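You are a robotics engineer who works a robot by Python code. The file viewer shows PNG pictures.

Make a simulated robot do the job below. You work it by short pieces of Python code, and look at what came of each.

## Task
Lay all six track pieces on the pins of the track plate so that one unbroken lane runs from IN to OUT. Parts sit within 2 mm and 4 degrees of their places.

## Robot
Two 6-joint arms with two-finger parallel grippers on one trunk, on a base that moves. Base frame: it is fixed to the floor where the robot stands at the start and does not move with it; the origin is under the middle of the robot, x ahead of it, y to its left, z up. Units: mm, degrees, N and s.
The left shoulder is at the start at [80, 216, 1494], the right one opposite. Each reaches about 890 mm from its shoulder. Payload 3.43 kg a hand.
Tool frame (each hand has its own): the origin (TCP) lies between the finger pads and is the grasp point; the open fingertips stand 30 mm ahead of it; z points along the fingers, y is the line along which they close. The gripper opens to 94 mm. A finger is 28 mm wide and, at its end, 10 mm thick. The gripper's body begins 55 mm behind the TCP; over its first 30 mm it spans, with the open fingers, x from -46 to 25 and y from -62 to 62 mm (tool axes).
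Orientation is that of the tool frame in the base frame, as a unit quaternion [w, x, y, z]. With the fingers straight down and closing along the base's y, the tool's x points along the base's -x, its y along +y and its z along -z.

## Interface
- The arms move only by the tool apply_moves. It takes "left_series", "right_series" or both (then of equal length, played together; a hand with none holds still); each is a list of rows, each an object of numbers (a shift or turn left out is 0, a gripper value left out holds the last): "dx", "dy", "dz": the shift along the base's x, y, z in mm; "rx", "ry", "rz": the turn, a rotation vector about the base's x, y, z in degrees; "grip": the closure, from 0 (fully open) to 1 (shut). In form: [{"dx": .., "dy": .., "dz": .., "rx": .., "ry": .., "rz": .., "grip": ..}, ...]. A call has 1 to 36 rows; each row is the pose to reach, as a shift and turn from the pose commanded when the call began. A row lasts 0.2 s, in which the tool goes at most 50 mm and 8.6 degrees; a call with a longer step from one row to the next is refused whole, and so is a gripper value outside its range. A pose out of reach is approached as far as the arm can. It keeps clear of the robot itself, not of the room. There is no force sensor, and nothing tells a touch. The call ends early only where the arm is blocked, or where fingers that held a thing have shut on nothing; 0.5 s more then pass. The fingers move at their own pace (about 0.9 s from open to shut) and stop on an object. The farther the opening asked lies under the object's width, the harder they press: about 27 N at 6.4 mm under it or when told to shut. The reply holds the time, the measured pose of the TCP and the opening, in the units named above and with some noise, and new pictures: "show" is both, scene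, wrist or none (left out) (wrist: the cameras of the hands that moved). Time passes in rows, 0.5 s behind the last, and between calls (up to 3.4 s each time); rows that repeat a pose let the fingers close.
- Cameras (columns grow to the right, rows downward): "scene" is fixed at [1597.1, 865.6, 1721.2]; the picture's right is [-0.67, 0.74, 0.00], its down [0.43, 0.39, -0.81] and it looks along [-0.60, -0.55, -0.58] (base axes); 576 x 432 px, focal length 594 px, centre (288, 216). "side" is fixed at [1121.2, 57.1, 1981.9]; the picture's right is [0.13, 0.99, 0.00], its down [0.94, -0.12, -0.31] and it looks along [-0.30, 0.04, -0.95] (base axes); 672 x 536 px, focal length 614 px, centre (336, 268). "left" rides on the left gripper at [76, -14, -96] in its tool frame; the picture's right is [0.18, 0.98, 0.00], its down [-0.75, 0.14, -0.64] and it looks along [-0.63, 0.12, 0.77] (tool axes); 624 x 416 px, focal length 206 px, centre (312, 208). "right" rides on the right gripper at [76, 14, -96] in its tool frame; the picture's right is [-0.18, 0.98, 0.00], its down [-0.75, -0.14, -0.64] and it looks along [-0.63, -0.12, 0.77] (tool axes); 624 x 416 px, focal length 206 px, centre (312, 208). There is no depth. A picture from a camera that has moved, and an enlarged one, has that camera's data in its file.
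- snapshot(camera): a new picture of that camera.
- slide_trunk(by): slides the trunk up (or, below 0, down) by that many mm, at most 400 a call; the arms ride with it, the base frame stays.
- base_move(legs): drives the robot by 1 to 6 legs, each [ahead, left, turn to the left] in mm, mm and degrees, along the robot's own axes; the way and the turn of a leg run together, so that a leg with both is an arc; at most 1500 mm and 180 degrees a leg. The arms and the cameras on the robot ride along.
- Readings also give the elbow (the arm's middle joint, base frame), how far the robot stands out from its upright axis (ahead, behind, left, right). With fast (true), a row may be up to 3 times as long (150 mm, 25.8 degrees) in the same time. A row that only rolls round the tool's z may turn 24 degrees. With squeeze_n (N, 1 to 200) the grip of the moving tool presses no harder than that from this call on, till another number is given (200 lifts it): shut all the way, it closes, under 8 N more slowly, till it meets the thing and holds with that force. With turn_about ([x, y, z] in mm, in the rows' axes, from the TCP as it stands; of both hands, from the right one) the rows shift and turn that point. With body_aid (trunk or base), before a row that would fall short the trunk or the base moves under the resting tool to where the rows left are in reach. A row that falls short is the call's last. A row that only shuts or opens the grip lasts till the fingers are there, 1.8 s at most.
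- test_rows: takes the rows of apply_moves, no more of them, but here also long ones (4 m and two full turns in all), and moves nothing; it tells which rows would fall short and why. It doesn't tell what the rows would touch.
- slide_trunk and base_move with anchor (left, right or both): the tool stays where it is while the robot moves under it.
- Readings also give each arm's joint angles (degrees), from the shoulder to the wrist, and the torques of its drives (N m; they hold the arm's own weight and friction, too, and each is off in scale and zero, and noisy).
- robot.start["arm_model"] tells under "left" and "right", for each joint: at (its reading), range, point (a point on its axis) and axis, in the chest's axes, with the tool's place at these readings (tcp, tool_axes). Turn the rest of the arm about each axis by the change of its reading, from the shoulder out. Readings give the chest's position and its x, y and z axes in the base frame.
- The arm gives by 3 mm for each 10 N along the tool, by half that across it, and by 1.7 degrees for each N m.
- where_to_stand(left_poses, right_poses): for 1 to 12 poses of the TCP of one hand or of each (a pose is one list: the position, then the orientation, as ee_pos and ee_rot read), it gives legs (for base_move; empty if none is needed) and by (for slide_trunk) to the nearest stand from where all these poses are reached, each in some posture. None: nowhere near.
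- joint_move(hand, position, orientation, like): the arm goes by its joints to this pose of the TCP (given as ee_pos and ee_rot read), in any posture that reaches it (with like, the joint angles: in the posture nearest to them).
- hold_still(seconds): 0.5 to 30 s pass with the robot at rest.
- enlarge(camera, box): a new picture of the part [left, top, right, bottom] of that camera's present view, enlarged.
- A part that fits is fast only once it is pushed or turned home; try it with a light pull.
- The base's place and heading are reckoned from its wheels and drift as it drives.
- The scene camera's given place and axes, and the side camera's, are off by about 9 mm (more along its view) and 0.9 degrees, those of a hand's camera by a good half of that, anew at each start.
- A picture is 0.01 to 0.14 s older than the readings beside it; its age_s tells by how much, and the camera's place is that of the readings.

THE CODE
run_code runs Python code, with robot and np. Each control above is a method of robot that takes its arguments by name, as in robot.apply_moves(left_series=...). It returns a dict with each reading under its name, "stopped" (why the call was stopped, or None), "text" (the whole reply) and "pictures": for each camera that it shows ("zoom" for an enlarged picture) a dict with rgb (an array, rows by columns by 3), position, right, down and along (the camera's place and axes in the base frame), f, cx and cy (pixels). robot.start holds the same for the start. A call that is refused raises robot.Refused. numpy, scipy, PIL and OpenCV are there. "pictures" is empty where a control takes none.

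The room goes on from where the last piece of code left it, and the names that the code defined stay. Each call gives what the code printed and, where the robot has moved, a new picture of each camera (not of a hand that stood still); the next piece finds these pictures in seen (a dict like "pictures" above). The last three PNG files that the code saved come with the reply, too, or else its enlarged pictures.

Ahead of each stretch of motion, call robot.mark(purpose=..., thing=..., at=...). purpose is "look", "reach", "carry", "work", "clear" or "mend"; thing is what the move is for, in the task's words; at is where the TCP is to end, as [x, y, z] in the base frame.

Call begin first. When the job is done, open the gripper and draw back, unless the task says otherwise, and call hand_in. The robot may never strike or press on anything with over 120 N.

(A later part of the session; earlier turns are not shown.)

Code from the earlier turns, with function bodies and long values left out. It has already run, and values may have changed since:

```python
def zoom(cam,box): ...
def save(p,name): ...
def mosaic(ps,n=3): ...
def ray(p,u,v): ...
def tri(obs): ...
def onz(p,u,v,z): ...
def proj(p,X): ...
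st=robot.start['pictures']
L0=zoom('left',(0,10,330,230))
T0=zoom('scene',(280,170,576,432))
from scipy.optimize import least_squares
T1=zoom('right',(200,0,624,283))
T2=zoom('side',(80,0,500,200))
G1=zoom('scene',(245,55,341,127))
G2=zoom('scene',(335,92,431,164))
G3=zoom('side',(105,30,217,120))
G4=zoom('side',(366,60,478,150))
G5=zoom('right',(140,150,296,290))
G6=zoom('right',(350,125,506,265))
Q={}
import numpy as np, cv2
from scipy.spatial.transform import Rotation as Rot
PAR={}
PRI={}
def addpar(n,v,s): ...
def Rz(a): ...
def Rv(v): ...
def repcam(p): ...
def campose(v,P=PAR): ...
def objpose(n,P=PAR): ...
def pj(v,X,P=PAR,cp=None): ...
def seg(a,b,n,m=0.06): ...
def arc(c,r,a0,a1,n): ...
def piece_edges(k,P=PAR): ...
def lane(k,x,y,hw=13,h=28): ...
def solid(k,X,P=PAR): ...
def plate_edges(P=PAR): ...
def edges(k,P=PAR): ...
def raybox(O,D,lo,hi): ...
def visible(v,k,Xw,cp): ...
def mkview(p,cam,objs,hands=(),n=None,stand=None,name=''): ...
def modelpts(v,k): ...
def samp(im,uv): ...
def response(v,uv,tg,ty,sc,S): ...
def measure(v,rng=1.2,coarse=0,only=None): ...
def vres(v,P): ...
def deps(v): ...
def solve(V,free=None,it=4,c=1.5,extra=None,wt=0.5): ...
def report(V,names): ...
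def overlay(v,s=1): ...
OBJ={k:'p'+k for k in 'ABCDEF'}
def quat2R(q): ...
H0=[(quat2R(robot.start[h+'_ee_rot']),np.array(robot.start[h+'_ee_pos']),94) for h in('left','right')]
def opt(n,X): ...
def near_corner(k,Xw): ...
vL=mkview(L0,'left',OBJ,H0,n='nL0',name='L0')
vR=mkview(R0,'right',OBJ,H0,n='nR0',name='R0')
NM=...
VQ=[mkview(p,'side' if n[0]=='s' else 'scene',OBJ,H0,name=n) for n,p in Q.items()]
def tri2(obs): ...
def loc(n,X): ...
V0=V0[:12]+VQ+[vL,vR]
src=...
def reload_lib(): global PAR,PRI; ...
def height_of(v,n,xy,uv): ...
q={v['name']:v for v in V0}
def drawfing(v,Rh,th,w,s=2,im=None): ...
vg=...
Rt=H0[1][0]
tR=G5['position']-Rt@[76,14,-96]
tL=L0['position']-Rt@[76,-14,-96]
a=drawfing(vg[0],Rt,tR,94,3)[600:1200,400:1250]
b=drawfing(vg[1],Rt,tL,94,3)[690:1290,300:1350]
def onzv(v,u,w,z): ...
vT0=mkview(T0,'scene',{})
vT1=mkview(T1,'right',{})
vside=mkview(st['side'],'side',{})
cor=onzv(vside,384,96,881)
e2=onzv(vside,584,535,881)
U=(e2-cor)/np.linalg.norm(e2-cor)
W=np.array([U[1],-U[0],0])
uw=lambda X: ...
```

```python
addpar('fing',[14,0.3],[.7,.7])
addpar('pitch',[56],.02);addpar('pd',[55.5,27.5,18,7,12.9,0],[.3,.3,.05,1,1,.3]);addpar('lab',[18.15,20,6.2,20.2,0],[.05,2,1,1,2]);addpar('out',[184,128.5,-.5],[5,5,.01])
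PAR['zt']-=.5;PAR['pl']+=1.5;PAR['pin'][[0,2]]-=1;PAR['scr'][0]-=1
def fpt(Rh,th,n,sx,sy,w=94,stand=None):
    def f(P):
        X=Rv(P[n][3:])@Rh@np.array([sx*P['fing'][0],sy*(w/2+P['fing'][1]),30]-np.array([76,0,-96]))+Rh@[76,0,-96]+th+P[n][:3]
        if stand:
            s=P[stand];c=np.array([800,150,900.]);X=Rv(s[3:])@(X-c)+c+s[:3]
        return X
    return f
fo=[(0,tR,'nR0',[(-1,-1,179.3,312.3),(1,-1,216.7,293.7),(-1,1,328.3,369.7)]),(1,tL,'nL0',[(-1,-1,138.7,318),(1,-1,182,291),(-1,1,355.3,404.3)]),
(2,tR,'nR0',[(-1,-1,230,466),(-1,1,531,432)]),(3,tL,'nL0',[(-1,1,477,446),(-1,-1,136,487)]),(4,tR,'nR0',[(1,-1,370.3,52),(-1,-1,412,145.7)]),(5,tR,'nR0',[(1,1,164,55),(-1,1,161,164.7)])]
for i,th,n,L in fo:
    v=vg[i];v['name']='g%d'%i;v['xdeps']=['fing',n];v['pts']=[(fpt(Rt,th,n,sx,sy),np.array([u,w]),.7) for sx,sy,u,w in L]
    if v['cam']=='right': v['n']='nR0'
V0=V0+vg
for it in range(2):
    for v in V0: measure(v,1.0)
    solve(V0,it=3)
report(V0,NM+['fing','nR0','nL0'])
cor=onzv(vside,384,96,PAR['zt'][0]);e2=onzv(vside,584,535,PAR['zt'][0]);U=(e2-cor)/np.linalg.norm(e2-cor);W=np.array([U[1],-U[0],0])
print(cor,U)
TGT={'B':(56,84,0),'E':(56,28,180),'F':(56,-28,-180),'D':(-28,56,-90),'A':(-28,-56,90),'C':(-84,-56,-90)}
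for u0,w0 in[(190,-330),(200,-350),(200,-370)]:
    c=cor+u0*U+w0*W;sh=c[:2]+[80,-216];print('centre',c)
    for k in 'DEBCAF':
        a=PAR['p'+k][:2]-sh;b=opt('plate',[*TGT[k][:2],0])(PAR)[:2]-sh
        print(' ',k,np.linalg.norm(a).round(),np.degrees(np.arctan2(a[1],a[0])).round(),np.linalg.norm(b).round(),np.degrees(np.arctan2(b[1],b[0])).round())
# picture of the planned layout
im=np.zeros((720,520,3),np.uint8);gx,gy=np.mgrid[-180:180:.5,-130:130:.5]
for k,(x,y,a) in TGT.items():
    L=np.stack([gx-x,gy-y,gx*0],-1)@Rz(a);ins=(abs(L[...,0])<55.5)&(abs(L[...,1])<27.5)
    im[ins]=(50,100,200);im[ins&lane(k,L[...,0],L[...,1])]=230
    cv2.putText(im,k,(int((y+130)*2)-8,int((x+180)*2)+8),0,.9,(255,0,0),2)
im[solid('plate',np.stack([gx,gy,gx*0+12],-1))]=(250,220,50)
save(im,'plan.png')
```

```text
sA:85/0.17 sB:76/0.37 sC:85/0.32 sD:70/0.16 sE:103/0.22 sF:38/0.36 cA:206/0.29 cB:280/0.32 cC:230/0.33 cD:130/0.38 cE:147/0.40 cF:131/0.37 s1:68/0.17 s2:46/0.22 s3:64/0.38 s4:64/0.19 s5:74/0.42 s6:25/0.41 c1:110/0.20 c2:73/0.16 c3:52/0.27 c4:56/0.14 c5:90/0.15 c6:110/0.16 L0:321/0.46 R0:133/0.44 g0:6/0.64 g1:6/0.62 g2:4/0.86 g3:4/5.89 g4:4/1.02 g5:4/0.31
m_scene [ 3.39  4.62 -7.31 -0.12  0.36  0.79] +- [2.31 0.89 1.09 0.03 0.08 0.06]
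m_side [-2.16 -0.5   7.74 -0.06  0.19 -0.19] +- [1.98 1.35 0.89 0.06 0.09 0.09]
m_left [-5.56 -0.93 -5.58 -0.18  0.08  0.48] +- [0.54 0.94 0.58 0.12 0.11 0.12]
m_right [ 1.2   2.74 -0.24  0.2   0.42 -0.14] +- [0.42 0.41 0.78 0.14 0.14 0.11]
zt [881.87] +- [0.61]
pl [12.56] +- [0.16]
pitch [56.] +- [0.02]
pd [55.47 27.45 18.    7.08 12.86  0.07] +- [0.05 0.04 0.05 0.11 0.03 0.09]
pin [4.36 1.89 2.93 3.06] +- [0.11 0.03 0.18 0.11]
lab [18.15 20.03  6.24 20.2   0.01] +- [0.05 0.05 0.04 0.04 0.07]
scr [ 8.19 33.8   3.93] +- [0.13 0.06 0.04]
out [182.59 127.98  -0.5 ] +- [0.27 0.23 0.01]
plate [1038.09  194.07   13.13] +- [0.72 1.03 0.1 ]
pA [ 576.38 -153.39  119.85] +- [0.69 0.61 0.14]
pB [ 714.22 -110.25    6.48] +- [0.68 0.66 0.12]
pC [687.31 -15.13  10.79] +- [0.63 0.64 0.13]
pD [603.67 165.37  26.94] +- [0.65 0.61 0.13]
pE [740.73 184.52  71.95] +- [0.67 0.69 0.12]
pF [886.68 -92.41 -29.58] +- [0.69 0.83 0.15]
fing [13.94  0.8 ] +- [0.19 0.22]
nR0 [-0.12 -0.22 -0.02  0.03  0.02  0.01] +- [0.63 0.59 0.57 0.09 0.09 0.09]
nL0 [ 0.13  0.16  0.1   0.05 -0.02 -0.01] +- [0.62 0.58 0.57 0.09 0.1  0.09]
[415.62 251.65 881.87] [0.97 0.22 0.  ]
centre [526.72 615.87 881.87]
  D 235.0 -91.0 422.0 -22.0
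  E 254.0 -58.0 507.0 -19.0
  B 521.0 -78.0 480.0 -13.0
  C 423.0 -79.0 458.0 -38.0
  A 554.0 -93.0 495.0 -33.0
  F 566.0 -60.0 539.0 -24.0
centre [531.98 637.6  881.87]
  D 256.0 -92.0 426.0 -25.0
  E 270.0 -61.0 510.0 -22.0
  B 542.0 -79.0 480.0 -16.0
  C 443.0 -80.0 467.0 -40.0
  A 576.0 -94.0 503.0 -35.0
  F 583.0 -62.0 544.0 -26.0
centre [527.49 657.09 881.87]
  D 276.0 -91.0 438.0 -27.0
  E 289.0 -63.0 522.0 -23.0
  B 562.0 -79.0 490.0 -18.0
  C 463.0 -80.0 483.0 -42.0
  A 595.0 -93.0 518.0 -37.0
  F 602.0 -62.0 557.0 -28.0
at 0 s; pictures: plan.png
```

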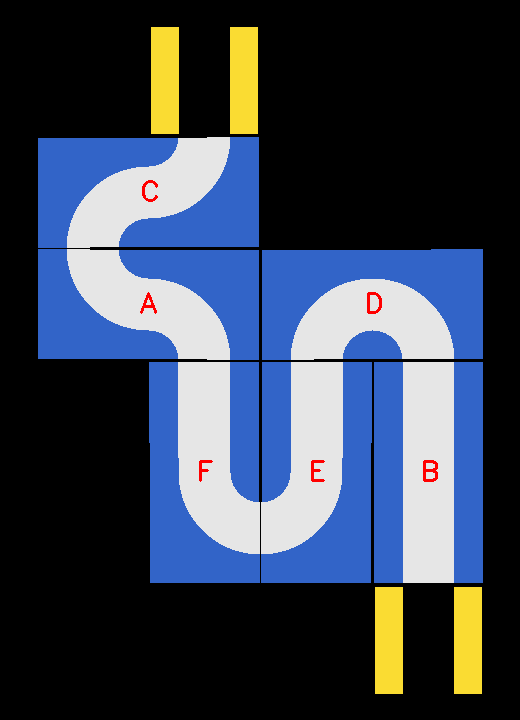

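```python
vg[3]['pts']=vg[3]['pts'][:1]
vsc=mkview(st['scene'],'scene',{})
print('back wall',onzv(vsc,470,198,0),onzv(vsc,575,193,0),'carpet',onzv(vsc,470,224,0),onzv(vsc,575,251,0))
cst=cor+195*U-340*W;print(cst)
zt=PAR['zt'][0]
psi={'D':(27,-77),'E':(-108,13),'B':(6.5,13),'C':(11,-77),'A':(-60,-77),'F':(-30,-167)}
for k in 'DEBCAF':
    a=PAR['p'+k][:2]-cst[:2]-tR[:2];b=opt('plate',[*TGT[k][:2],0])(PAR)[:2]-cst[:2]-tR[:2];z=zt+41-tR[2]
    rows=[dict(dx=a[0],dy=a[1],dz=z+50,rz=psi[k][0]),dict(dx=a[0],dy=a[1],dz=z,rz=psi[k][0]),dict(dx=a[0],dy=a[1],dz=z+60,rz=psi[k][0]),dict(dx=b[0],dy=b[1],dz=z+60,rz=psi[k][1]),dict(dx=b[0],dy=b[1],dz=z+10,rz=psi[k][1])]
    r=robot.test_rows(right_series=[{n:float(x) for n,x in w.items()} for w in rows]);print(k,r['text'])
```

```text
back wall [-918.96 -123.08    0.  ] [-1319.71   266.55     0.  ] carpet [-713.1   -15.23    0.  ] [-838.07  443.9     0.  ]
[529.35 626.73 881.87]
D right hand would fall short: row 1, 2, 3, 4 (row 1: the arm would meet the robot's body; short by 258.0 mm and 16.0 degrees; another posture of the arm reaches the last pose; with body_aid the robot looks for a place from which the rows are in reach)
E right hand would fall short: row 1, 2, 3, 4 (row 1: the arm would meet the robot's body; short by 123.0 mm and 38.0 degrees; another posture of the arm reaches the last pose; with body_aid the robot looks for a place from which the rows are in reach)
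B every row is in reach
C every row is in reach
A every row is in reach
F every row is in reach
at 0 s; pictures: scene, side
```

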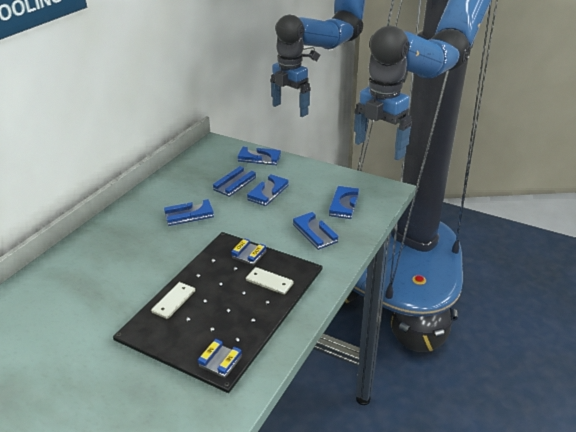

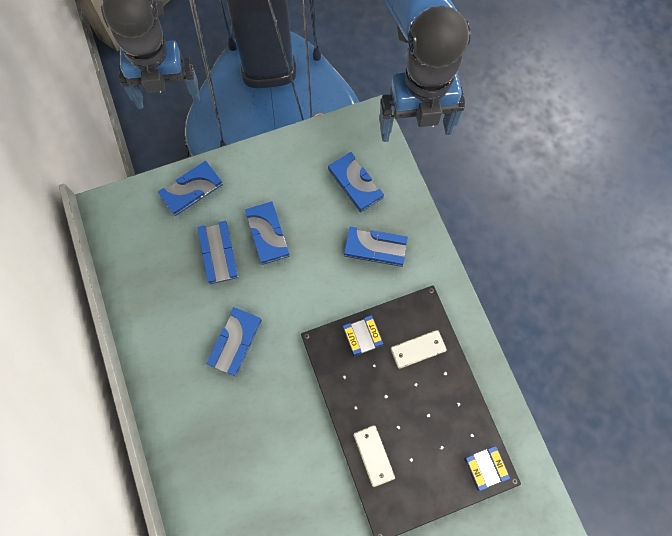

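```python
def fl(rows): return [{n:float(x) for n,x in w.items()} for w in rows]
def polar_rows(d,al,ps,z):
    rows=[]
    for s in(.33,.66,1):
        a=np.radians(8+(al-8)*s);rows.append(dict(dx=80+360*np.cos(a)-tR[0],dy=-216+360*np.sin(a)-tR[1],dz=(z-tR[2])*s,rz=ps*s))
    for dd in d: rows.append(dict(dx=80+dd*np.cos(a)-tR[0],dy=-216+dd*np.sin(a)-tR[1],dz=z-tR[2],rz=ps))
    return fl(rows)
ds=[340,320,300,280,260,240,220]
for al,ps in[(-90,27),(-75,27),(-60,27),(-45,27),(-60,-108),(-45,-108),(-30,-108)]:
    for z in(970,923):
        r=robot.test_rows(right_series=polar_rows(ds,al,ps,z));print(al,ps,z,r['text'][:130])
```

```text
-90 27 970 right hand would fall short: row 9, 10 (row 9: the arm would meet the robot's body; short by 21.0 mm and 0.0 degrees; no clear pos
-90 27 923 right hand would fall short: row 9, 10 (row 9: the arm would meet the robot's body; short by 23.0 mm and 0.0 degrees; no clear pos
-75 27 970 right hand would fall short: row 8, 9, 10 (row 8: the arm would meet the robot's body; short by 6.0 mm and 0.0 degrees; no clear p
-75 27 923 right hand would fall short: row 8, 9, 10 (row 8: the arm would meet the robot's body; short by 9.0 mm and 0.0 degrees; no clear p
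-60 27 970 right hand would fall short: row 8, 9, 10 (row 8: the arm would meet the robot's body; short by 13.0 mm and 0.0 degrees; no clear 
-60 27 923 right hand would fall short: row 8, 9, 10 (row 8: the arm would meet the robot's body; short by 16.0 mm and 0.0 degrees; no clear 
-45 27 970 right hand would fall short: row 8, 9, 10 (row 8: the arm would meet the robot's body; short by 7.0 mm and 0.0 degrees; no clear p
-45 27 923 right hand would fall short: row 8, 9, 10 (row 8: the arm would meet the robot's body; short by 9.0 mm and 0.0 degrees; no clear p
-60 -108 970 right hand would fall short: row 8, 9, 10 (row 8: the arm would meet the robot's body; short by 12.0 mm and 0.0 degrees; no clear 
-60 -108 923 right hand would fall short: row 8, 9, 10 (row 8: the arm would meet the robot's body; short by 14.0 mm and 0.0 degrees; no clear 
-45 -108 970 right hand would fall short: row 8, 9, 10 (row 8: the arm would meet the robot's body; short by 5.0 mm and 0.0 degrees; no clear p
-45 -108 923 right hand would fall short: row 8, 9, 10 (row 8: the arm would meet the robot's body; short by 8.0 mm and 0.0 degrees; no clear p
-30 -108 970 right hand would fall short: row 10 (row 10: the arm would meet the robot's body; short by 20.0 mm and 0.0 degrees; no clear postu
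-30 -108 923 right hand would fall short: row 10 (row 10: the arm would meet the robot's body; short by 22.0 mm and 0.0 degrees; no clear postu
at 0 s; pictures: scene, side
```

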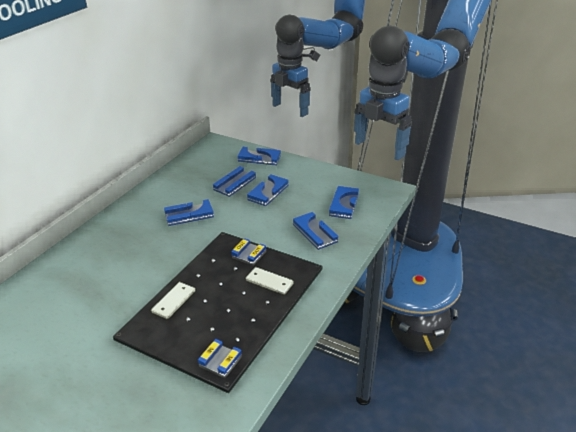

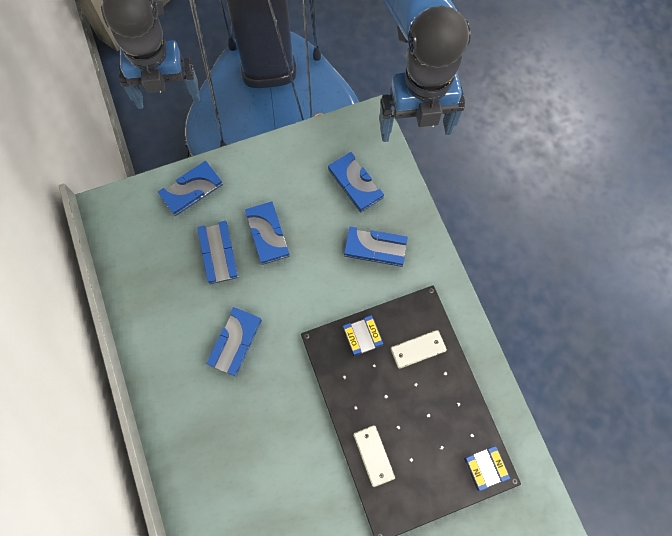

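```python
r=robot.test_rows(right_series=polar_rows([560,580,600,620,640,660],-62,-30,923));print(r['text'])
cst=cor+190*U-373*W;print(cst)
for k in 'DEBCAF':
    a=PAR['p'+k][:2]-cst[:2]-[80,-216];b=opt('plate',[*TGT[k][:2],0])(PAR)[:2]-cst[:2]-[80,-216]
    d=np.linalg.norm(a);al=np.degrees(np.arctan2(a[1],a[0]))
    print(k,d.round(),al.round(),np.linalg.norm(b).round(),robot.test_rows(right_series=polar_rows([d],al,psi[k][0],923))['text'][:200])
leg=(cor+35*U+63*W)[:2]
wp=[np.zeros(2),np.array([150,570.]),cst[:2]]
m=[]
for a,b in zip(wp[:-1],wp[1:]):
    s=np.linspace(0,1,100)[:,None];c=a+(b-a)*s
    m.append(min(np.linalg.norm(c+[119,y]-leg,axis=1).min() for y in np.linspace(-205,205,21))-105-28)
print('clearance to leg',m)
```

```text
right hand would fall short: row 5, 6, 7, 8, 9 (row 5: the arm is stretched; short by 4.0 mm and 0.0 degrees; the last pose is in reach with the trunk moved by -200.0 mm; with body_aid the robot looks for a place from which the rows are in reach)
[517.07 657.77 881.87]
D 276.0 -89.0 448.0 every row is in reach
E 295.0 -61.0 531.0 every row is in reach
B 564.0 -78.0 500.0 every row is in reach
C 466.0 -79.0 492.0 every row is in reach
A 596.0 -92.0 526.0 right hand would fall short: row 4 (row 4: the arm is stretched; short by 20.0 mm and 0.0 degrees; the last pose is in reach with the trunk moved by -50.0 mm; with body_aid the robot looks for a place
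F 608.0 -62.0 566.0 right hand would fall short: row 4 (row 4: the arm is stretched; short by 31.0 mm and 0.0 degrees; the last pose is in reach with the trunk moved by -200.0 mm; with body_aid the robot looks for a plac
clearance to leg [np.float64(97.92077241228728), np.float64(74.64009354549609)]
at 0 s; pictures: scene, side
```

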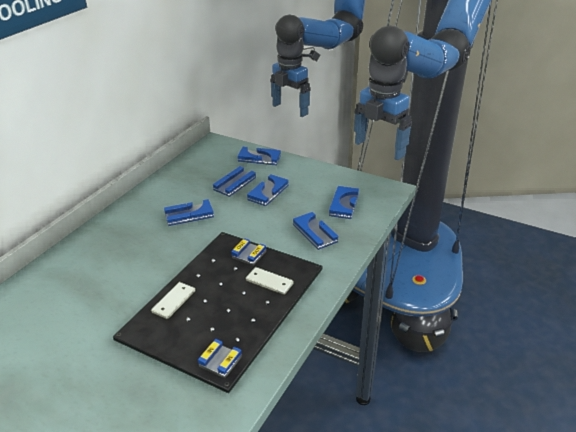

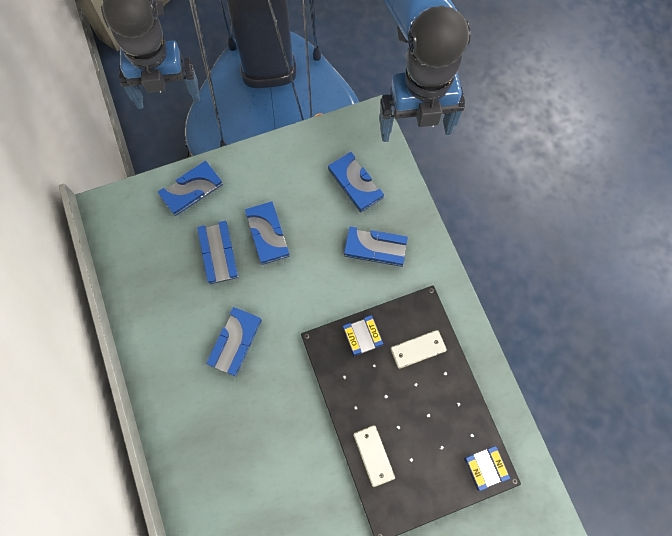

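```python
robot.mark(purpose='reach',thing='U-bend track piece',at=[float(PAR['pD'][0]),float(PAR['pD'][1]),float(zt+41)])
r=robot.base_move(legs=[[150,590,0],[369,64,0]])
print(r['text']); last=r
```

```text
time_s: 7.2
left_ee_pos: [1126.7, 925.0, 1105.7]
left_ee_rot: [0.0, -0.006, 1.0, 0.0]
left_gripper_width: 94.2
left_joint angles: [4.4, 33.3, 0.0, 81.4, 0.0, -114.7, -4.4]
left_joint torques: [-0.17, 14.44, 0.72, 6.54, -0.08, 0.08, 0.13]
left_elbow: [825.4, 897.5, 1210.9]
right_ee_pos: [948.5, 494.1, 999.2]
right_ee_rot: [0.0, -0.006, 1.0, 0.0]
right_gripper_width: 93.9
right_joint angles: [-7.4, 0.5, 0.0, 109.4, 0.0, -109.8, 7.5]
right_joint torques: [0.41, 10.98, -0.47, 6.79, -0.1, -0.17, -0.08]
right_elbow: [641.3, 449.3, 1133.1]
trunk travel left (down, up): [-826.0, 14.0]
robot x, y, heading: [522.4, 659.9, 0.6]
stands out: [657.0, 384.0, 378.0, 380.0]
chest position: [518.7, 659.9, 1494.2]
chest axes: [[0.9999, 0.0128, 0.0005], [-0.0128, 0.9999, 0.0002], [-0.0005, -0.0002, 1.0]]
at 7 s; pictures: scene, right, left, side
```

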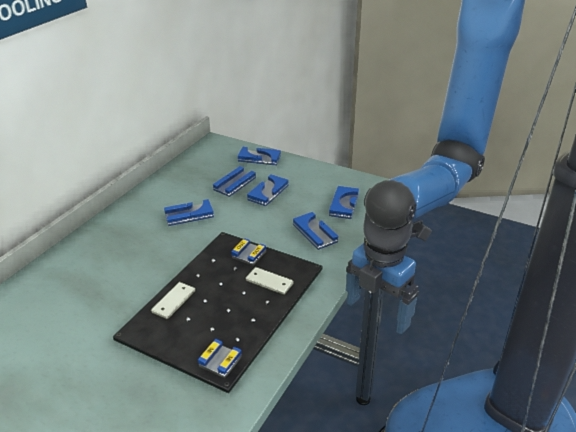

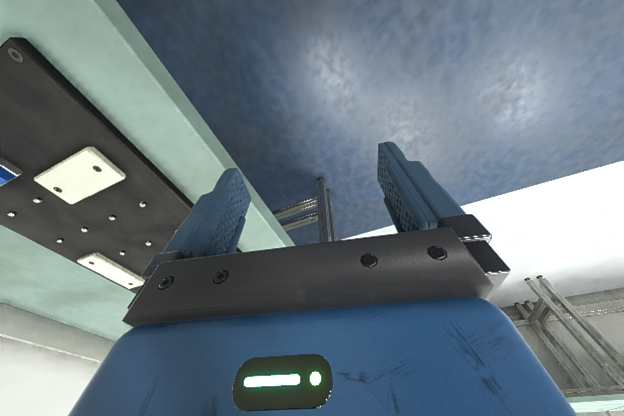

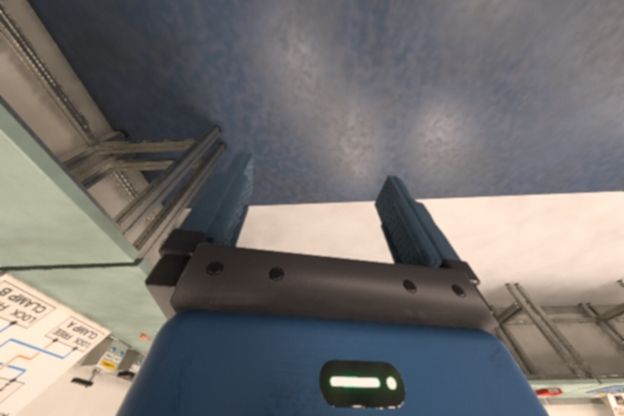

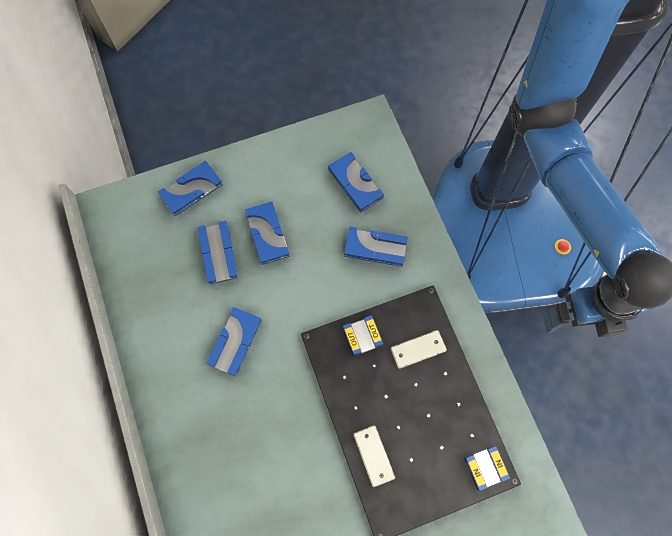

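```python
addpar('st1',np.zeros(6),[20,20,.7,.08,.08,2])
Rc_tool=Rt.T@repcam(G5)[0]
def tcp_of(p):
    R,t=repcam(p);Rh=R@Rc_tool.T;return Rh,t-Rh@[76,14,-96]
def to_world(R,t,P=PAR):
    s=PAR['st1'];c=np.array([800,150,900.]);Rs=Rv(s[3:]);return Rs@R,Rs@(t-c)+c+s[:3]
p=zoom('right',(0,25,240,290));print(tcp_of(p),last['right_ee_pos'])
addpar('n1',np.zeros(6),[.7,.7,.7,.1,.1,.1])
Rh1,th1=tcp_of(p)
v1=mkview(p,'right',OBJ,[(Rh1,th1,94)],n='n1',stand='st1',name='h1')
v1s=mkview(zoom('scene',(332,270,428,342)),'scene',{},name='h1s')
save(overlay(v1,2),'o1.png');save(drawfing(v1s,Rh1,th1,94,2),'o2.png')
```

```text
(array([[-1.  , -0.01, -0.  ],
       [-0.01,  1.  , -0.  ],
       [ 0.  , -0.  , -1.  ]]), array([947.8 , 496.02, 999.55])) [948.5, 494.1, 999.2]
at 7 s; pictures: o1.png, o2.png
```

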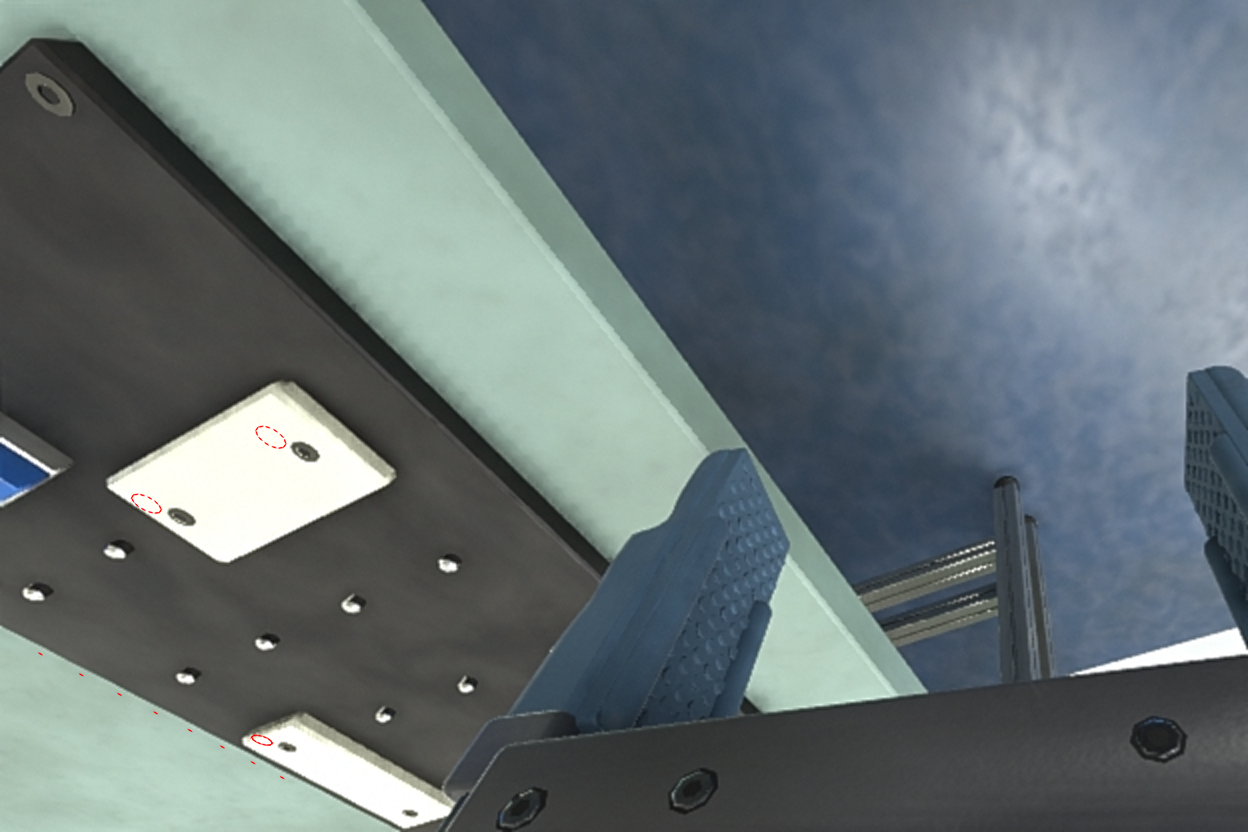

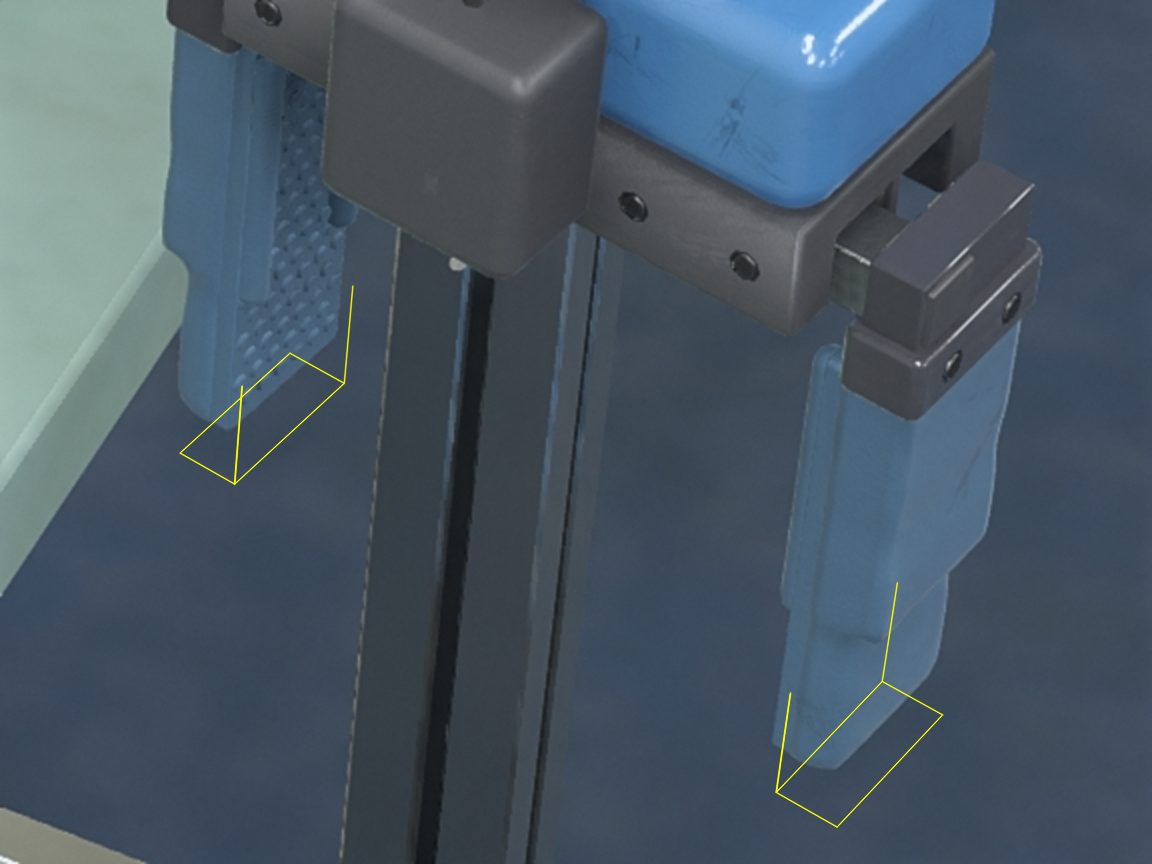

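```python
src=src.replace("""    ox,oy,oz=P['out']
    for s in(-1,1):
        E+=[(*seg([-ox,s*oy,oz],[ox,s*oy,oz],24,.02),7),(*seg([s*ox,-oy,oz],[s*ox,oy,oz],18,.03),7)]
""","""    ox,oy,oc,bl,bw,bc,sx_,sy_,sz_,sr_=P['out']
    def rect(cx,cy,hx,hy,z,ty,step):
        C=[(cx-hx,cy-hy),(cx+hx,cy-hy),(cx+hx,cy+hy),(cx-hx,cy+hy)]
        return [(*seg([*C[i],z],[*C[(i+1)%4],z],max(3,int(round((hx,hy)[i%2]*0+step[i%2]))),4/(2*(hx,hy)[i%2])),ty) for i in range(4)]
    E+=rect(0,0,ox-oc,oy-oc,0,7,(26,18))+rect(0,0,ox,oy,-oc,8,(26,18))
    for cx,cy,hx,hy,n in((-1.5*p,p,bw,bl,(5,11)),(p,-1.5*p,bl,bw,(11,5))):
        E+=rect(cx,cy,hx-bc,hy-bc,8,7,n)+rect(cx,cy,hx,hy,8-bc,8,n)
    for a_ in(-1,1):
        for b_ in(-1,1): E+=[(*arc([a_*sx_,b_*sy_,sz_],sr_,0,360,12),6)]
""").replace("""        No=N*np.sign((N*X).sum(1))[:,None]
        ok&=~((ty==7)&((No*cl).sum(1)>-0.3))
        if v['cam']=='side': ok&=ty!=4
        else: ok&=~((ty==3)&((N*cl).sum(1)>-0.55))&~((ty==4)&((N*cl).sum(1)<0.0))
        if v['cam'] in('left','right'): ok&=(ty!=3)&(ty!=4)
""","""        el=np.degrees(np.arctan2(cl[:,2],-(N*cl).sum(1)))
        ok&=~((ty==7)&(el>40))&~((ty==8)&((el<50)|(el>90)))
        if v['cam']=='side': ok&=ty!=4
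        else: ok&=~((ty==3)&(el>54))&~((ty==4)&(el<90))
""").replace("[.15,.12,.35,.12,.25,.1,.2,.4]","[.15,.12,.35,.15,.25,.1,.2,.3,.3]").replace("""        return o
""","""        for cx,cy,hx,hy in((-84,56,16,44),(56,-84,44,16)): o|=(abs(x-cx)<hx)&(abs(y-cy)<hy)&(z<7.8)
        return o
""")
reload_lib()
addpar('out',[184,128.5,1.5,46.5,18.5,1.5,175.5,120.5,0.1,4.6],[3,3,1,1,1,1,2,2,.3,1])
for n in('n1','nR0','nL0'): addpar(n,np.zeros(6),[1,1,1,.1,.1,.1])
v1['pts']=[(opt('plate',X),np.array(uv)/2-.25,1.) for X,uv in[([-84,89.8,8.2],(305,451)),([-84,22.2,8.2],(181,517)),([22.2,-84,8.2],(287,747)),([89.8,-84,8.2],(410,813)),([-175.5,120.5,0],(50,94))]]
v1s['pts']=[(fpt(Rh1,th1,'n1',sx,sy,stand='st1'),np.array(uv)/2-.25,1.) for sx,sy,uv in[(-1,-1,(229,432)),(1,-1,(337,335)),(-1,1,(772,741))]];v1s['xdeps']=['fing','n1','st1']
solve([v1,v1s],free=['st1','n1'],c=50);report([v1,v1s],['st1','n1'])
v1['hands']=[(*to_world(Rh1,th1),94)];v1['pts']=[]
VV=V0+[v1,v1s]
for it in range(3):
    for v in VV: measure(v,1.2)
    solve(VV,it=2)
report(VV,NM+['fing','nR0','nL0','n1','st1'])
save(overlay(v1,2),'o1.png')
```

```text
h1:10/0.72 h1s:6/0.96
st1 [-7.23 -5.87  0.19  0.01 -0.02 -0.02] +- [1.39 1.48 0.64 0.08 0.08 0.23]
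n1 [-0.02 -0.01  0.4  -0.   -0.02  0.  ] +- [1.   1.   0.82 0.09 0.09 0.1 ]
sA:85/0.17 sB:76/0.37 sC:85/0.33 sD:69/0.15 sE:103/0.22 sF:38/0.33 cA:206/0.29 cB:280/0.32 cC:230/0.33 cD:130/0.38 cE:138/0.42 cF:138/0.36 s1:95/0.15 s2:95/0.19 s3:85/0.20 s4:89/0.16 s5:83/0.33 s6:45/0.12 c1:116/0.24 c2:77/0.26 c3:77/0.29 c4:68/0.17 c5:91/0.17 c6:116/0.18 L0:332/0.47 R0:132/0.46 g0:6/0.74 g1:6/0.41 g2:4/0.78 g3:2/5.93 g4:4/0.99 g5:4/0.30 h1:144/0.51 h1s:6/0.42
m_scene [ 3.4   5.15 -7.1  -0.11  0.36  0.8 ] +- [2.57 0.93 1.16 0.02 0.09 0.06]
m_side [-1.47 -0.48  7.99 -0.07  0.16 -0.18] +- [1.97 1.3  0.96 0.05 0.08 0.1 ]
m_left [-5.5  -0.9  -5.52 -0.18  0.09  0.48] +- [0.58 1.06 0.53 0.12 0.12 0.13]
m_right [ 1.09  2.8   0.05  0.22  0.46 -0.13] +- [0.32 0.33 0.45 0.11 0.1  0.1 ]
zt [881.54] +- [0.71]
pl [12.51] +- [0.15]
pitch [56.] +- [0.02]
pd [55.47 27.46 18.    7.08 12.86  0.06] +- [0.05 0.04 0.05 0.11 0.03 0.09]
pin [4.42 1.89 2.96 3.05] +- [0.11 0.03 0.16 0.1 ]
lab [18.17 20.03  6.24 20.2   0.01] +- [0.05 0.05 0.04 0.04 0.07]
scr [ 8.24 33.8   3.93] +- [0.12 0.06 0.04]
out [184.96 129.91   2.83  46.06  20.07   2.05 176.   121.03  -0.27   4.4 ] +- [0.16 0.23 0.38 0.13 0.1  0.28 0.12 0.1  0.13 0.06]
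plate [1038.13  194.13   13.13] +- [0.88 1.21 0.11]
pA [ 576.33 -153.4   119.84] +- [0.89 0.79 0.15]
pB [ 714.21 -110.24    6.48] +- [0.87 0.84 0.13]
pC [687.31 -15.1   10.79] +- [0.82 0.82 0.14]
pD [603.71 165.41  26.94] +- [0.83 0.79 0.14]
pE [740.77 184.56  71.94] +- [0.85 0.87 0.13]
pF [886.68 -92.39 -29.58] +- [0.88 1.01 0.15]
fing [13.86  0.72] +- [0.17 0.17]
nR0 [-0.13 -0.28 -0.3   0.02  0.03  0.01] +- [0.86 0.8  0.7  0.08 0.09 0.09]
nL0 [ 0.16  0.15 -0.18  0.04 -0.01 -0.02] +- [0.85 0.78 0.73 0.09 0.1  0.1 ]
n1 [-0.02 -0.01  0.66  0.01 -0.01 -0.  ] +- [1.   1.   0.79 0.09 0.09 0.1 ]
st1 [-7.89 -4.69  0.32  0.03 -0.01 -0.28] +- [1.72 1.58 0.63 0.07 0.07 0.17]
at 7 s; pictures: o1.png
```

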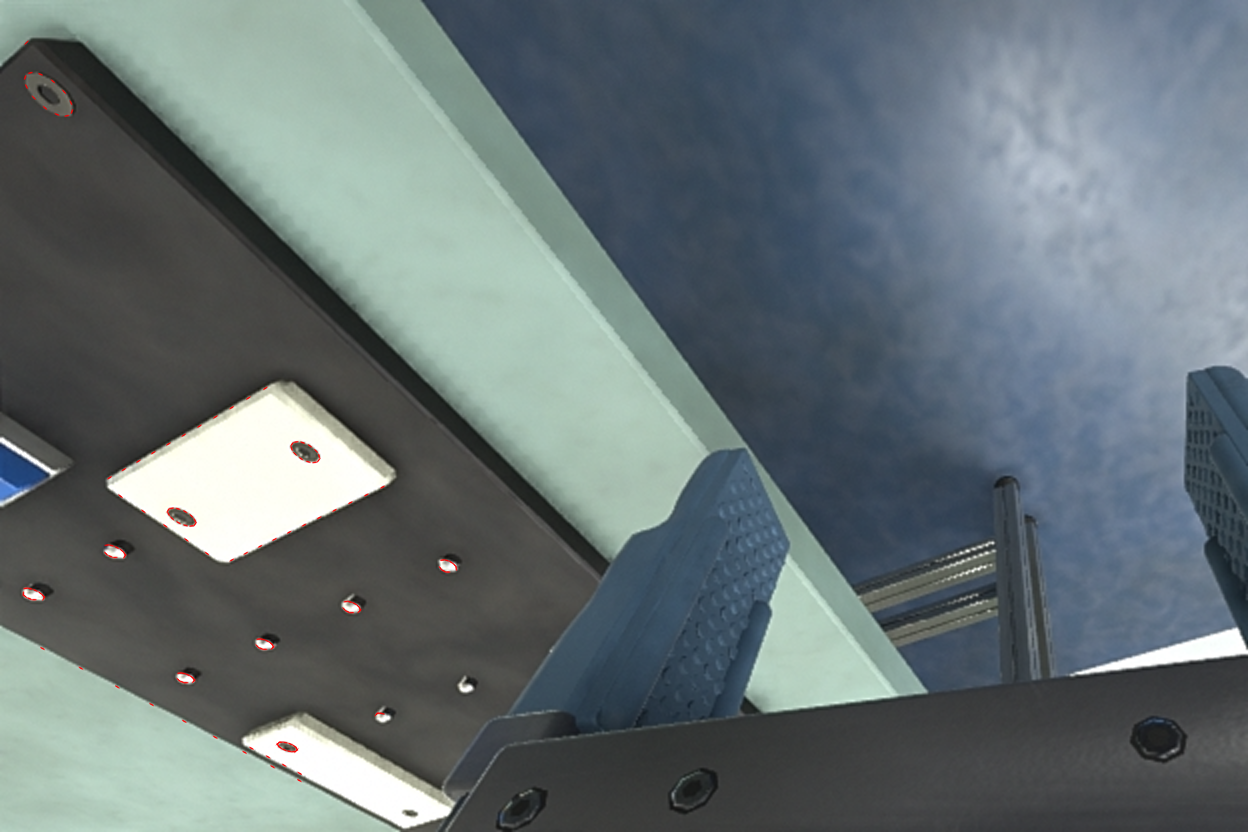

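```python
RD=np.diag([-1.,1,-1])
CMD=dict(t=np.array([948.1,495.2,1000.1]),R=Rz(0.7)@RD,w=94.)
SH=np.array(last['chest position'])[:2]+(Rz(.7)@[79.6,-215.7,0])[:2]
def to_robot(R,t):
    s=PAR['st1'];c=np.array([800,150,900.]);Rs=Rv(s[3:]);return Rs.T@R,Rs.T@(t-c-s[:3])+c
def yaw_of(R): return np.degrees(np.arctan2(R[1,0],R[0,0]))
def wrap(a): return (a+180)%360-180
def rvec(R): return Rot.from_matrix(R).as_rotvec(degrees=True)
def sm(s): s=np.clip(s,0,1);return s*s*(3-2*s)
def rows_from(T,RV,Wd,vmax=42,amax=8.0,nmin=2,acc=14):
    ds=np.maximum(np.linalg.norm(np.diff(T,axis=0),axis=1)/vmax,np.linalg.norm(np.diff(RV,axis=0),axis=1)/amax)+1e-9
    S=np.r_[0,np.cumsum(ds)];n=nmin
    while True:
        k=np.arange(n);st_=np.minimum(1,np.minimum(k+.7,n-k-.4)*acc/vmax)
        if st_.sum()>=S[-1]: break
        n+=1
    s=np.cumsum(st_)/st_.sum()*S[-1];rows=[]
    for x in s:
        t=[np.interp(x,S,T[:,i]) for i in range(3)]-CMD['t'];r=[np.interp(x,S,RV[:,i]) for i in range(3)]
        rows.append(dict(dx=t[0],dy=t[1],dz=t[2],rx=r[0],ry=r[1],rz=r[2]))
        if Wd is not None and x/S[-1]>=Wd[1]: rows[-1]['grip']=1-Wd[0]/94
    return fl(rows)
def turn_to(R,u):
    dR=R@CMD['R'].T;dy=wrap(yaw_of(dR));tl=rvec(Rz(-dy)@dR)
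    return np.array([rvec(Rz(dy*x)@Rv(tl*x)) for x in u])
def swing_rows(R,t,ztop=None,up=0,Wd=None):
    # rise by 'up' first, then an arc about the shoulder, sinking onto the goal at the end
    t0=CMD['t'];a=t0[:2]-SH;b=t[:2]-SH;s=np.linspace(0,1,400)
    u=sm((s-(.14 if up else 0))/(1-(.14 if up else 0)-.04))
    d=np.linalg.norm(a)+(np.linalg.norm(b)-np.linalg.norm(a))*u;a0,a1=np.arctan2(a[1],a[0]),np.arctan2(b[1],b[0]);al=a0+(a1-a0)*u
    XY=SH+d[:,None]*np.c_[np.cos(al),np.sin(al)];XL=t0[:2]+(t[:2]-t0[:2])*u[:,None]
    if np.linalg.norm(XL-SH,axis=1).min()>min(290,d.min()-.5) and d.min()>283: XY=XL
    if ztop is None: z=t0[2]+(t[2]-t0[2])*sm((s-.3)/.7)
    else: z=t0[2]+(ztop-t0[2])*sm(s/.22)+(t[2]-ztop)*sm((s-.72)/.28)
    return rows_from(np.c_[XY,z],turn_to(R,u),Wd)
def line_rows(R,t,lead=.55,vmax=14,via=None,nmin=3):
    # sideways part and turn are done in the first share of the way down
    t0=CMD['t'];s=np.linspace(0,1,200);u=sm(s/lead)
    T=np.c_[t0[:2]+(t[:2]-t0[:2])*u[:,None],t0[2]+(t[2]-t0[2])*s]
    return rows_from(T,turn_to(R,u),None,vmax=vmax,acc=vmax/2,nmin=nmin)
LOG=[]
def play(rows,test=True,**kw):
    global last
    if test:
        tx=robot.test_rows(right_series=rows)['text']
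        if 'every row' not in tx: raise RuntimeError(tx)
    last=robot.apply_moves(right_series=rows,**kw);w=rows[-1]
    CMD['t']=CMD['t']+[w.get('dx',0),w.get('dy',0),w.get('dz',0)];CMD['R']=Rv([w.get('rx',0),w.get('ry',0),w.get('rz',0)])@CMD['R']
    print(len(rows),'rows; stopped',last['stopped'],'t',last['time_s'],'read-cmd',np.array(last['right_ee_pos'])-CMD['t'],rvec(quat2R(last['right_ee_rot'])@CMD['R'].T),'w',last['right_gripper_width'],'\n  q',last['right_joint angles'],'tq',last['right_joint torques'],last['trunk travel left (down, up)'])
    if last['stopped']: print(last['text'])
    LOG.append((dict(CMD),last));return last
# grip: point in the piece's frame, tool yaw against the piece, fingertip height, opening
GR={'D':((0,0),0,10.3,70)}
def grasp_pose(k,n=None):
    (x,y),da,h,w=GR[k];R,t=objpose(n or OBJ[k]);return R@Rz(da)@RD,t+R@[x,y,h+30]
def mark(p,k,t): robot.mark(purpose=p,thing=NAME[k],at=[round(float(x),1) for x in t])
NAME={'D':'U-bend track piece','E':'right-bend track piece','F':'left-bend track piece','B':'straight track piece','C':'first S-bend track piece','A':'second S-bend track piece'}
R,t=to_robot(*grasp_pose('D'));print(SH,np.linalg.norm(t[:2]-SH))
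rows=swing_rows(R,t+[0,0,26],Wd=(70,.2))
mark('reach','D',t);play(rows);
```

```text
[600.93 445.19] 276.18691864824183
16 rows; stopped None t 11.0 read-cmd [ 1.69 -1.   -0.94] [-0.19 -0.07  0.22] w 70.0 
  q [88.5, -12.7, 0.0, 112.8, 0.1, -100.0, -115.2] tq [0.45, 6.88, -0.56, 6.72, -0.05, -0.24, -0.13] [-826.0, 14.0]
at 11 s; pictures: scene, right, side
```

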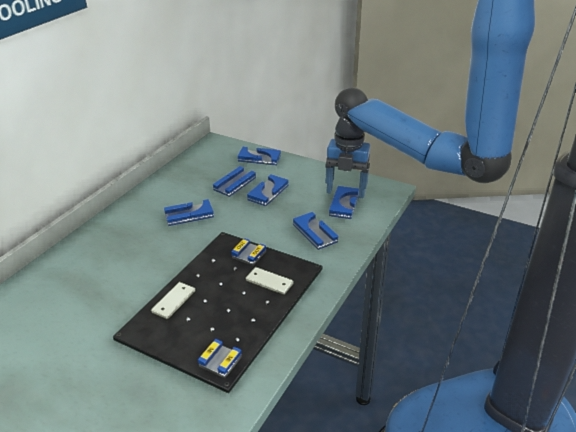

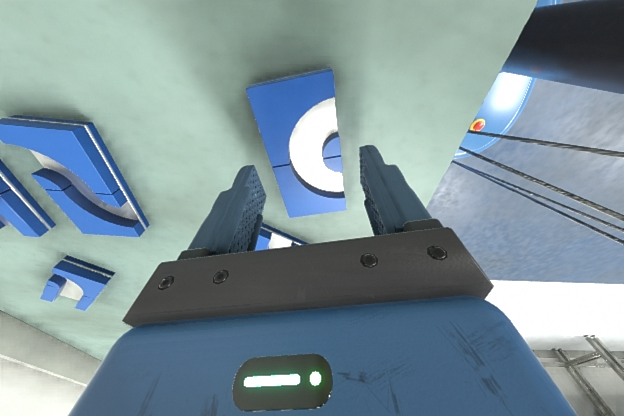

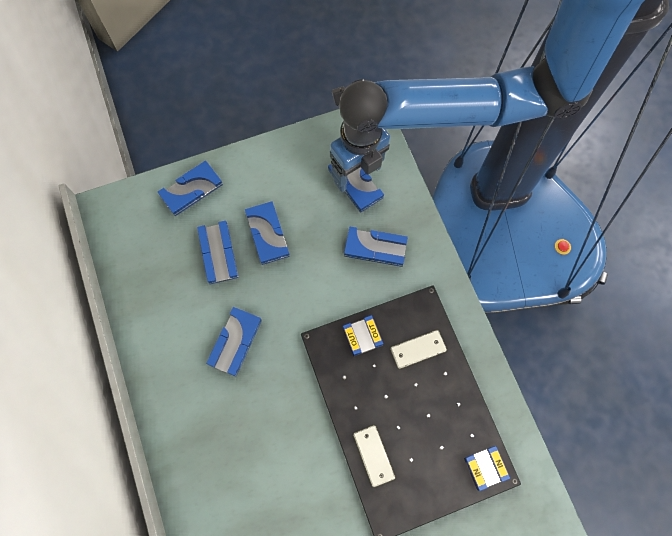

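```python
NS=[1]
def true_tcp(v):
    n=PAR[v['n']];R=Rv(n[3:])@v['R0'];t=v['t0']+n[:3];Rh=R@Rc_tool.T;return to_world(Rh,t-Rh@[76,14,-96])
def fixed_view(cam,X,objs,hands,name,half=None):
    v=mkview(st[cam],cam,{});c=pj(v,X)[0];hw,hh=half or {'scene':(48,36),'side':(56,45)}[cam]
    return mkview(zoom(cam,[int(c[0]-hw),int(c[1]-hh),int(c[0]+hw),int(c[1]+hh)]),cam,objs,hands,name=name)
def look(held=None,coarse=5,keep=True,fixed=True):
    NS[0]+=1;n='n%d'%NS[0];addpar(n,np.zeros(6),[.8,.8,.8,.25,.25,.25]);objs=dict(OBJ);w=last['right_gripper_width']
    Rw,tw=to_world(CMD['R'],CMD['t']);free=[n]
    if held:
        k,(Rg,tg)=held;hn='h%s%d'%(k,NS[0]);objs[k]=hn
        def seth(Rw,tw):
            Rp=Rw@Rg;y=yaw_of(Rp);addpar(hn,[*(tw+Rw@tg),*rvec(Rz(-y)@Rp)[:2],y],[5,5,5,4,4,4])
        seth(Rw,tw)
    Vs=[]
    for i,b in enumerate([(165,55,465,255),(0,40,300,340),(340,0,624,280),(150,0,470,110)][:3]):
        v=mkview(zoom('right',b),'right',objs,[(Rw,tw,w)],n=n,stand='st1',name='%s_%d'%(n,i))
        v['R0']=CMD['R']@Rc_tool;v['t0']=CMD['t']+CMD['R']@[76,14,-96];Vs.append(v)
    stat=[k for k in objs if not held or k!=held[0]]
    for rg,co in((1.5,coarse),(1.5,0),(1.0,0)):
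        for v in Vs: measure(v,rg,co,only=stat)
        solve(Vs,free=free,it=3,c=3 if co else 1.5)
    Rw,tw=true_tcp(Vs[0])
    for v in Vs: v['hands']=[(Rw,tw,w)]
    if fixed: Vs+=[fixed_view(c,tw-[0,0,35],objs,[(Rw,tw,w)],n+c) for c in('scene','side')]
    if held:
        seth(Rw,tw);free.append(hn)
        for rg,co in((2,coarse),(1.5,0),(1.0,0),(.8,0)):
            for v in Vs: measure(v,rg,co,only=[held[0]] if co else None)
            solve(Vs,free=free,it=3,c=3 if co else 1.5)
    else:
        for v in Vs: measure(v,.8)
    report(Vs,free)
    if keep: VV.extend(Vs)
    return Vs
def corrected(Vs,Rw,tw):
    # command that brings the measured tool to the world pose Rw,tw
    Rm,tm=true_tcp(Vs[0]);Rs=Rv(PAR['st1'][3:]);R0=Vs[0]['R0']@Rc_tool.T;t0=Vs[0]['t0']-R0@[76,14,-96]
    return Rs.T@Rw@Rm.T@Rs@R0,t0+Rs.T@(tw-tm)
Vs=look()
solve(VV,it=2);report(Vs,['m_right','st1','n1','n2','zt','fing'])
R,t=corrected(Vs,*grasp_pose('D'));print(t-CMD['t'],rvec(R@CMD['R'].T))
save(drawfing(Vs[0],*true_tcp(Vs[0]),70,2,overlay(Vs[0],2)),'o1.png');save(drawfing(Vs[3],*true_tcp(Vs[0]),70,2,overlay(Vs[3],2)),'o2.png');save(overlay(Vs[1],2),'o3.png')
```

```text
n2_0:58/0.34 n2_1:211/0.30 n2_2:58/0.30 n2scene:101/0.29 n2side:33/0.21
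n2 [-0.69  2.66  0.41 -0.09 -0.06  0.  ] +- [0.21 0.2  0.21 0.06 0.07 0.03]
n2_0:58/0.25 n2_1:211/0.28 n2_2:58/0.20 n2scene:101/0.30 n2side:33/0.16
m_right [ 1.01  2.88  0.12  0.25  0.51 -0.19] +- [0.31 0.32 0.44 0.1  0.09 0.09]
st1 [-8.71 -3.03  0.43  0.03 -0.01 -0.41] +- [1.14 1.14 0.59 0.07 0.07 0.13]
n1 [ 0.01 -0.83  0.68  0.01 -0.    0.03] +- [0.77 0.82 0.7  0.08 0.09 0.09]
n2 [-0.02  0.53  0.13 -0.1  -0.07  0.09] +- [0.69 0.71 0.61 0.1  0.11 0.1 ]
zt [881.39] +- [0.65]
fing [13.85  0.72] +- [0.16 0.17]
[  0.62  -2.52 -26.45] [0.1  0.06 0.07]
at 11 s; pictures: o1.png, o2.png, o3.png
```

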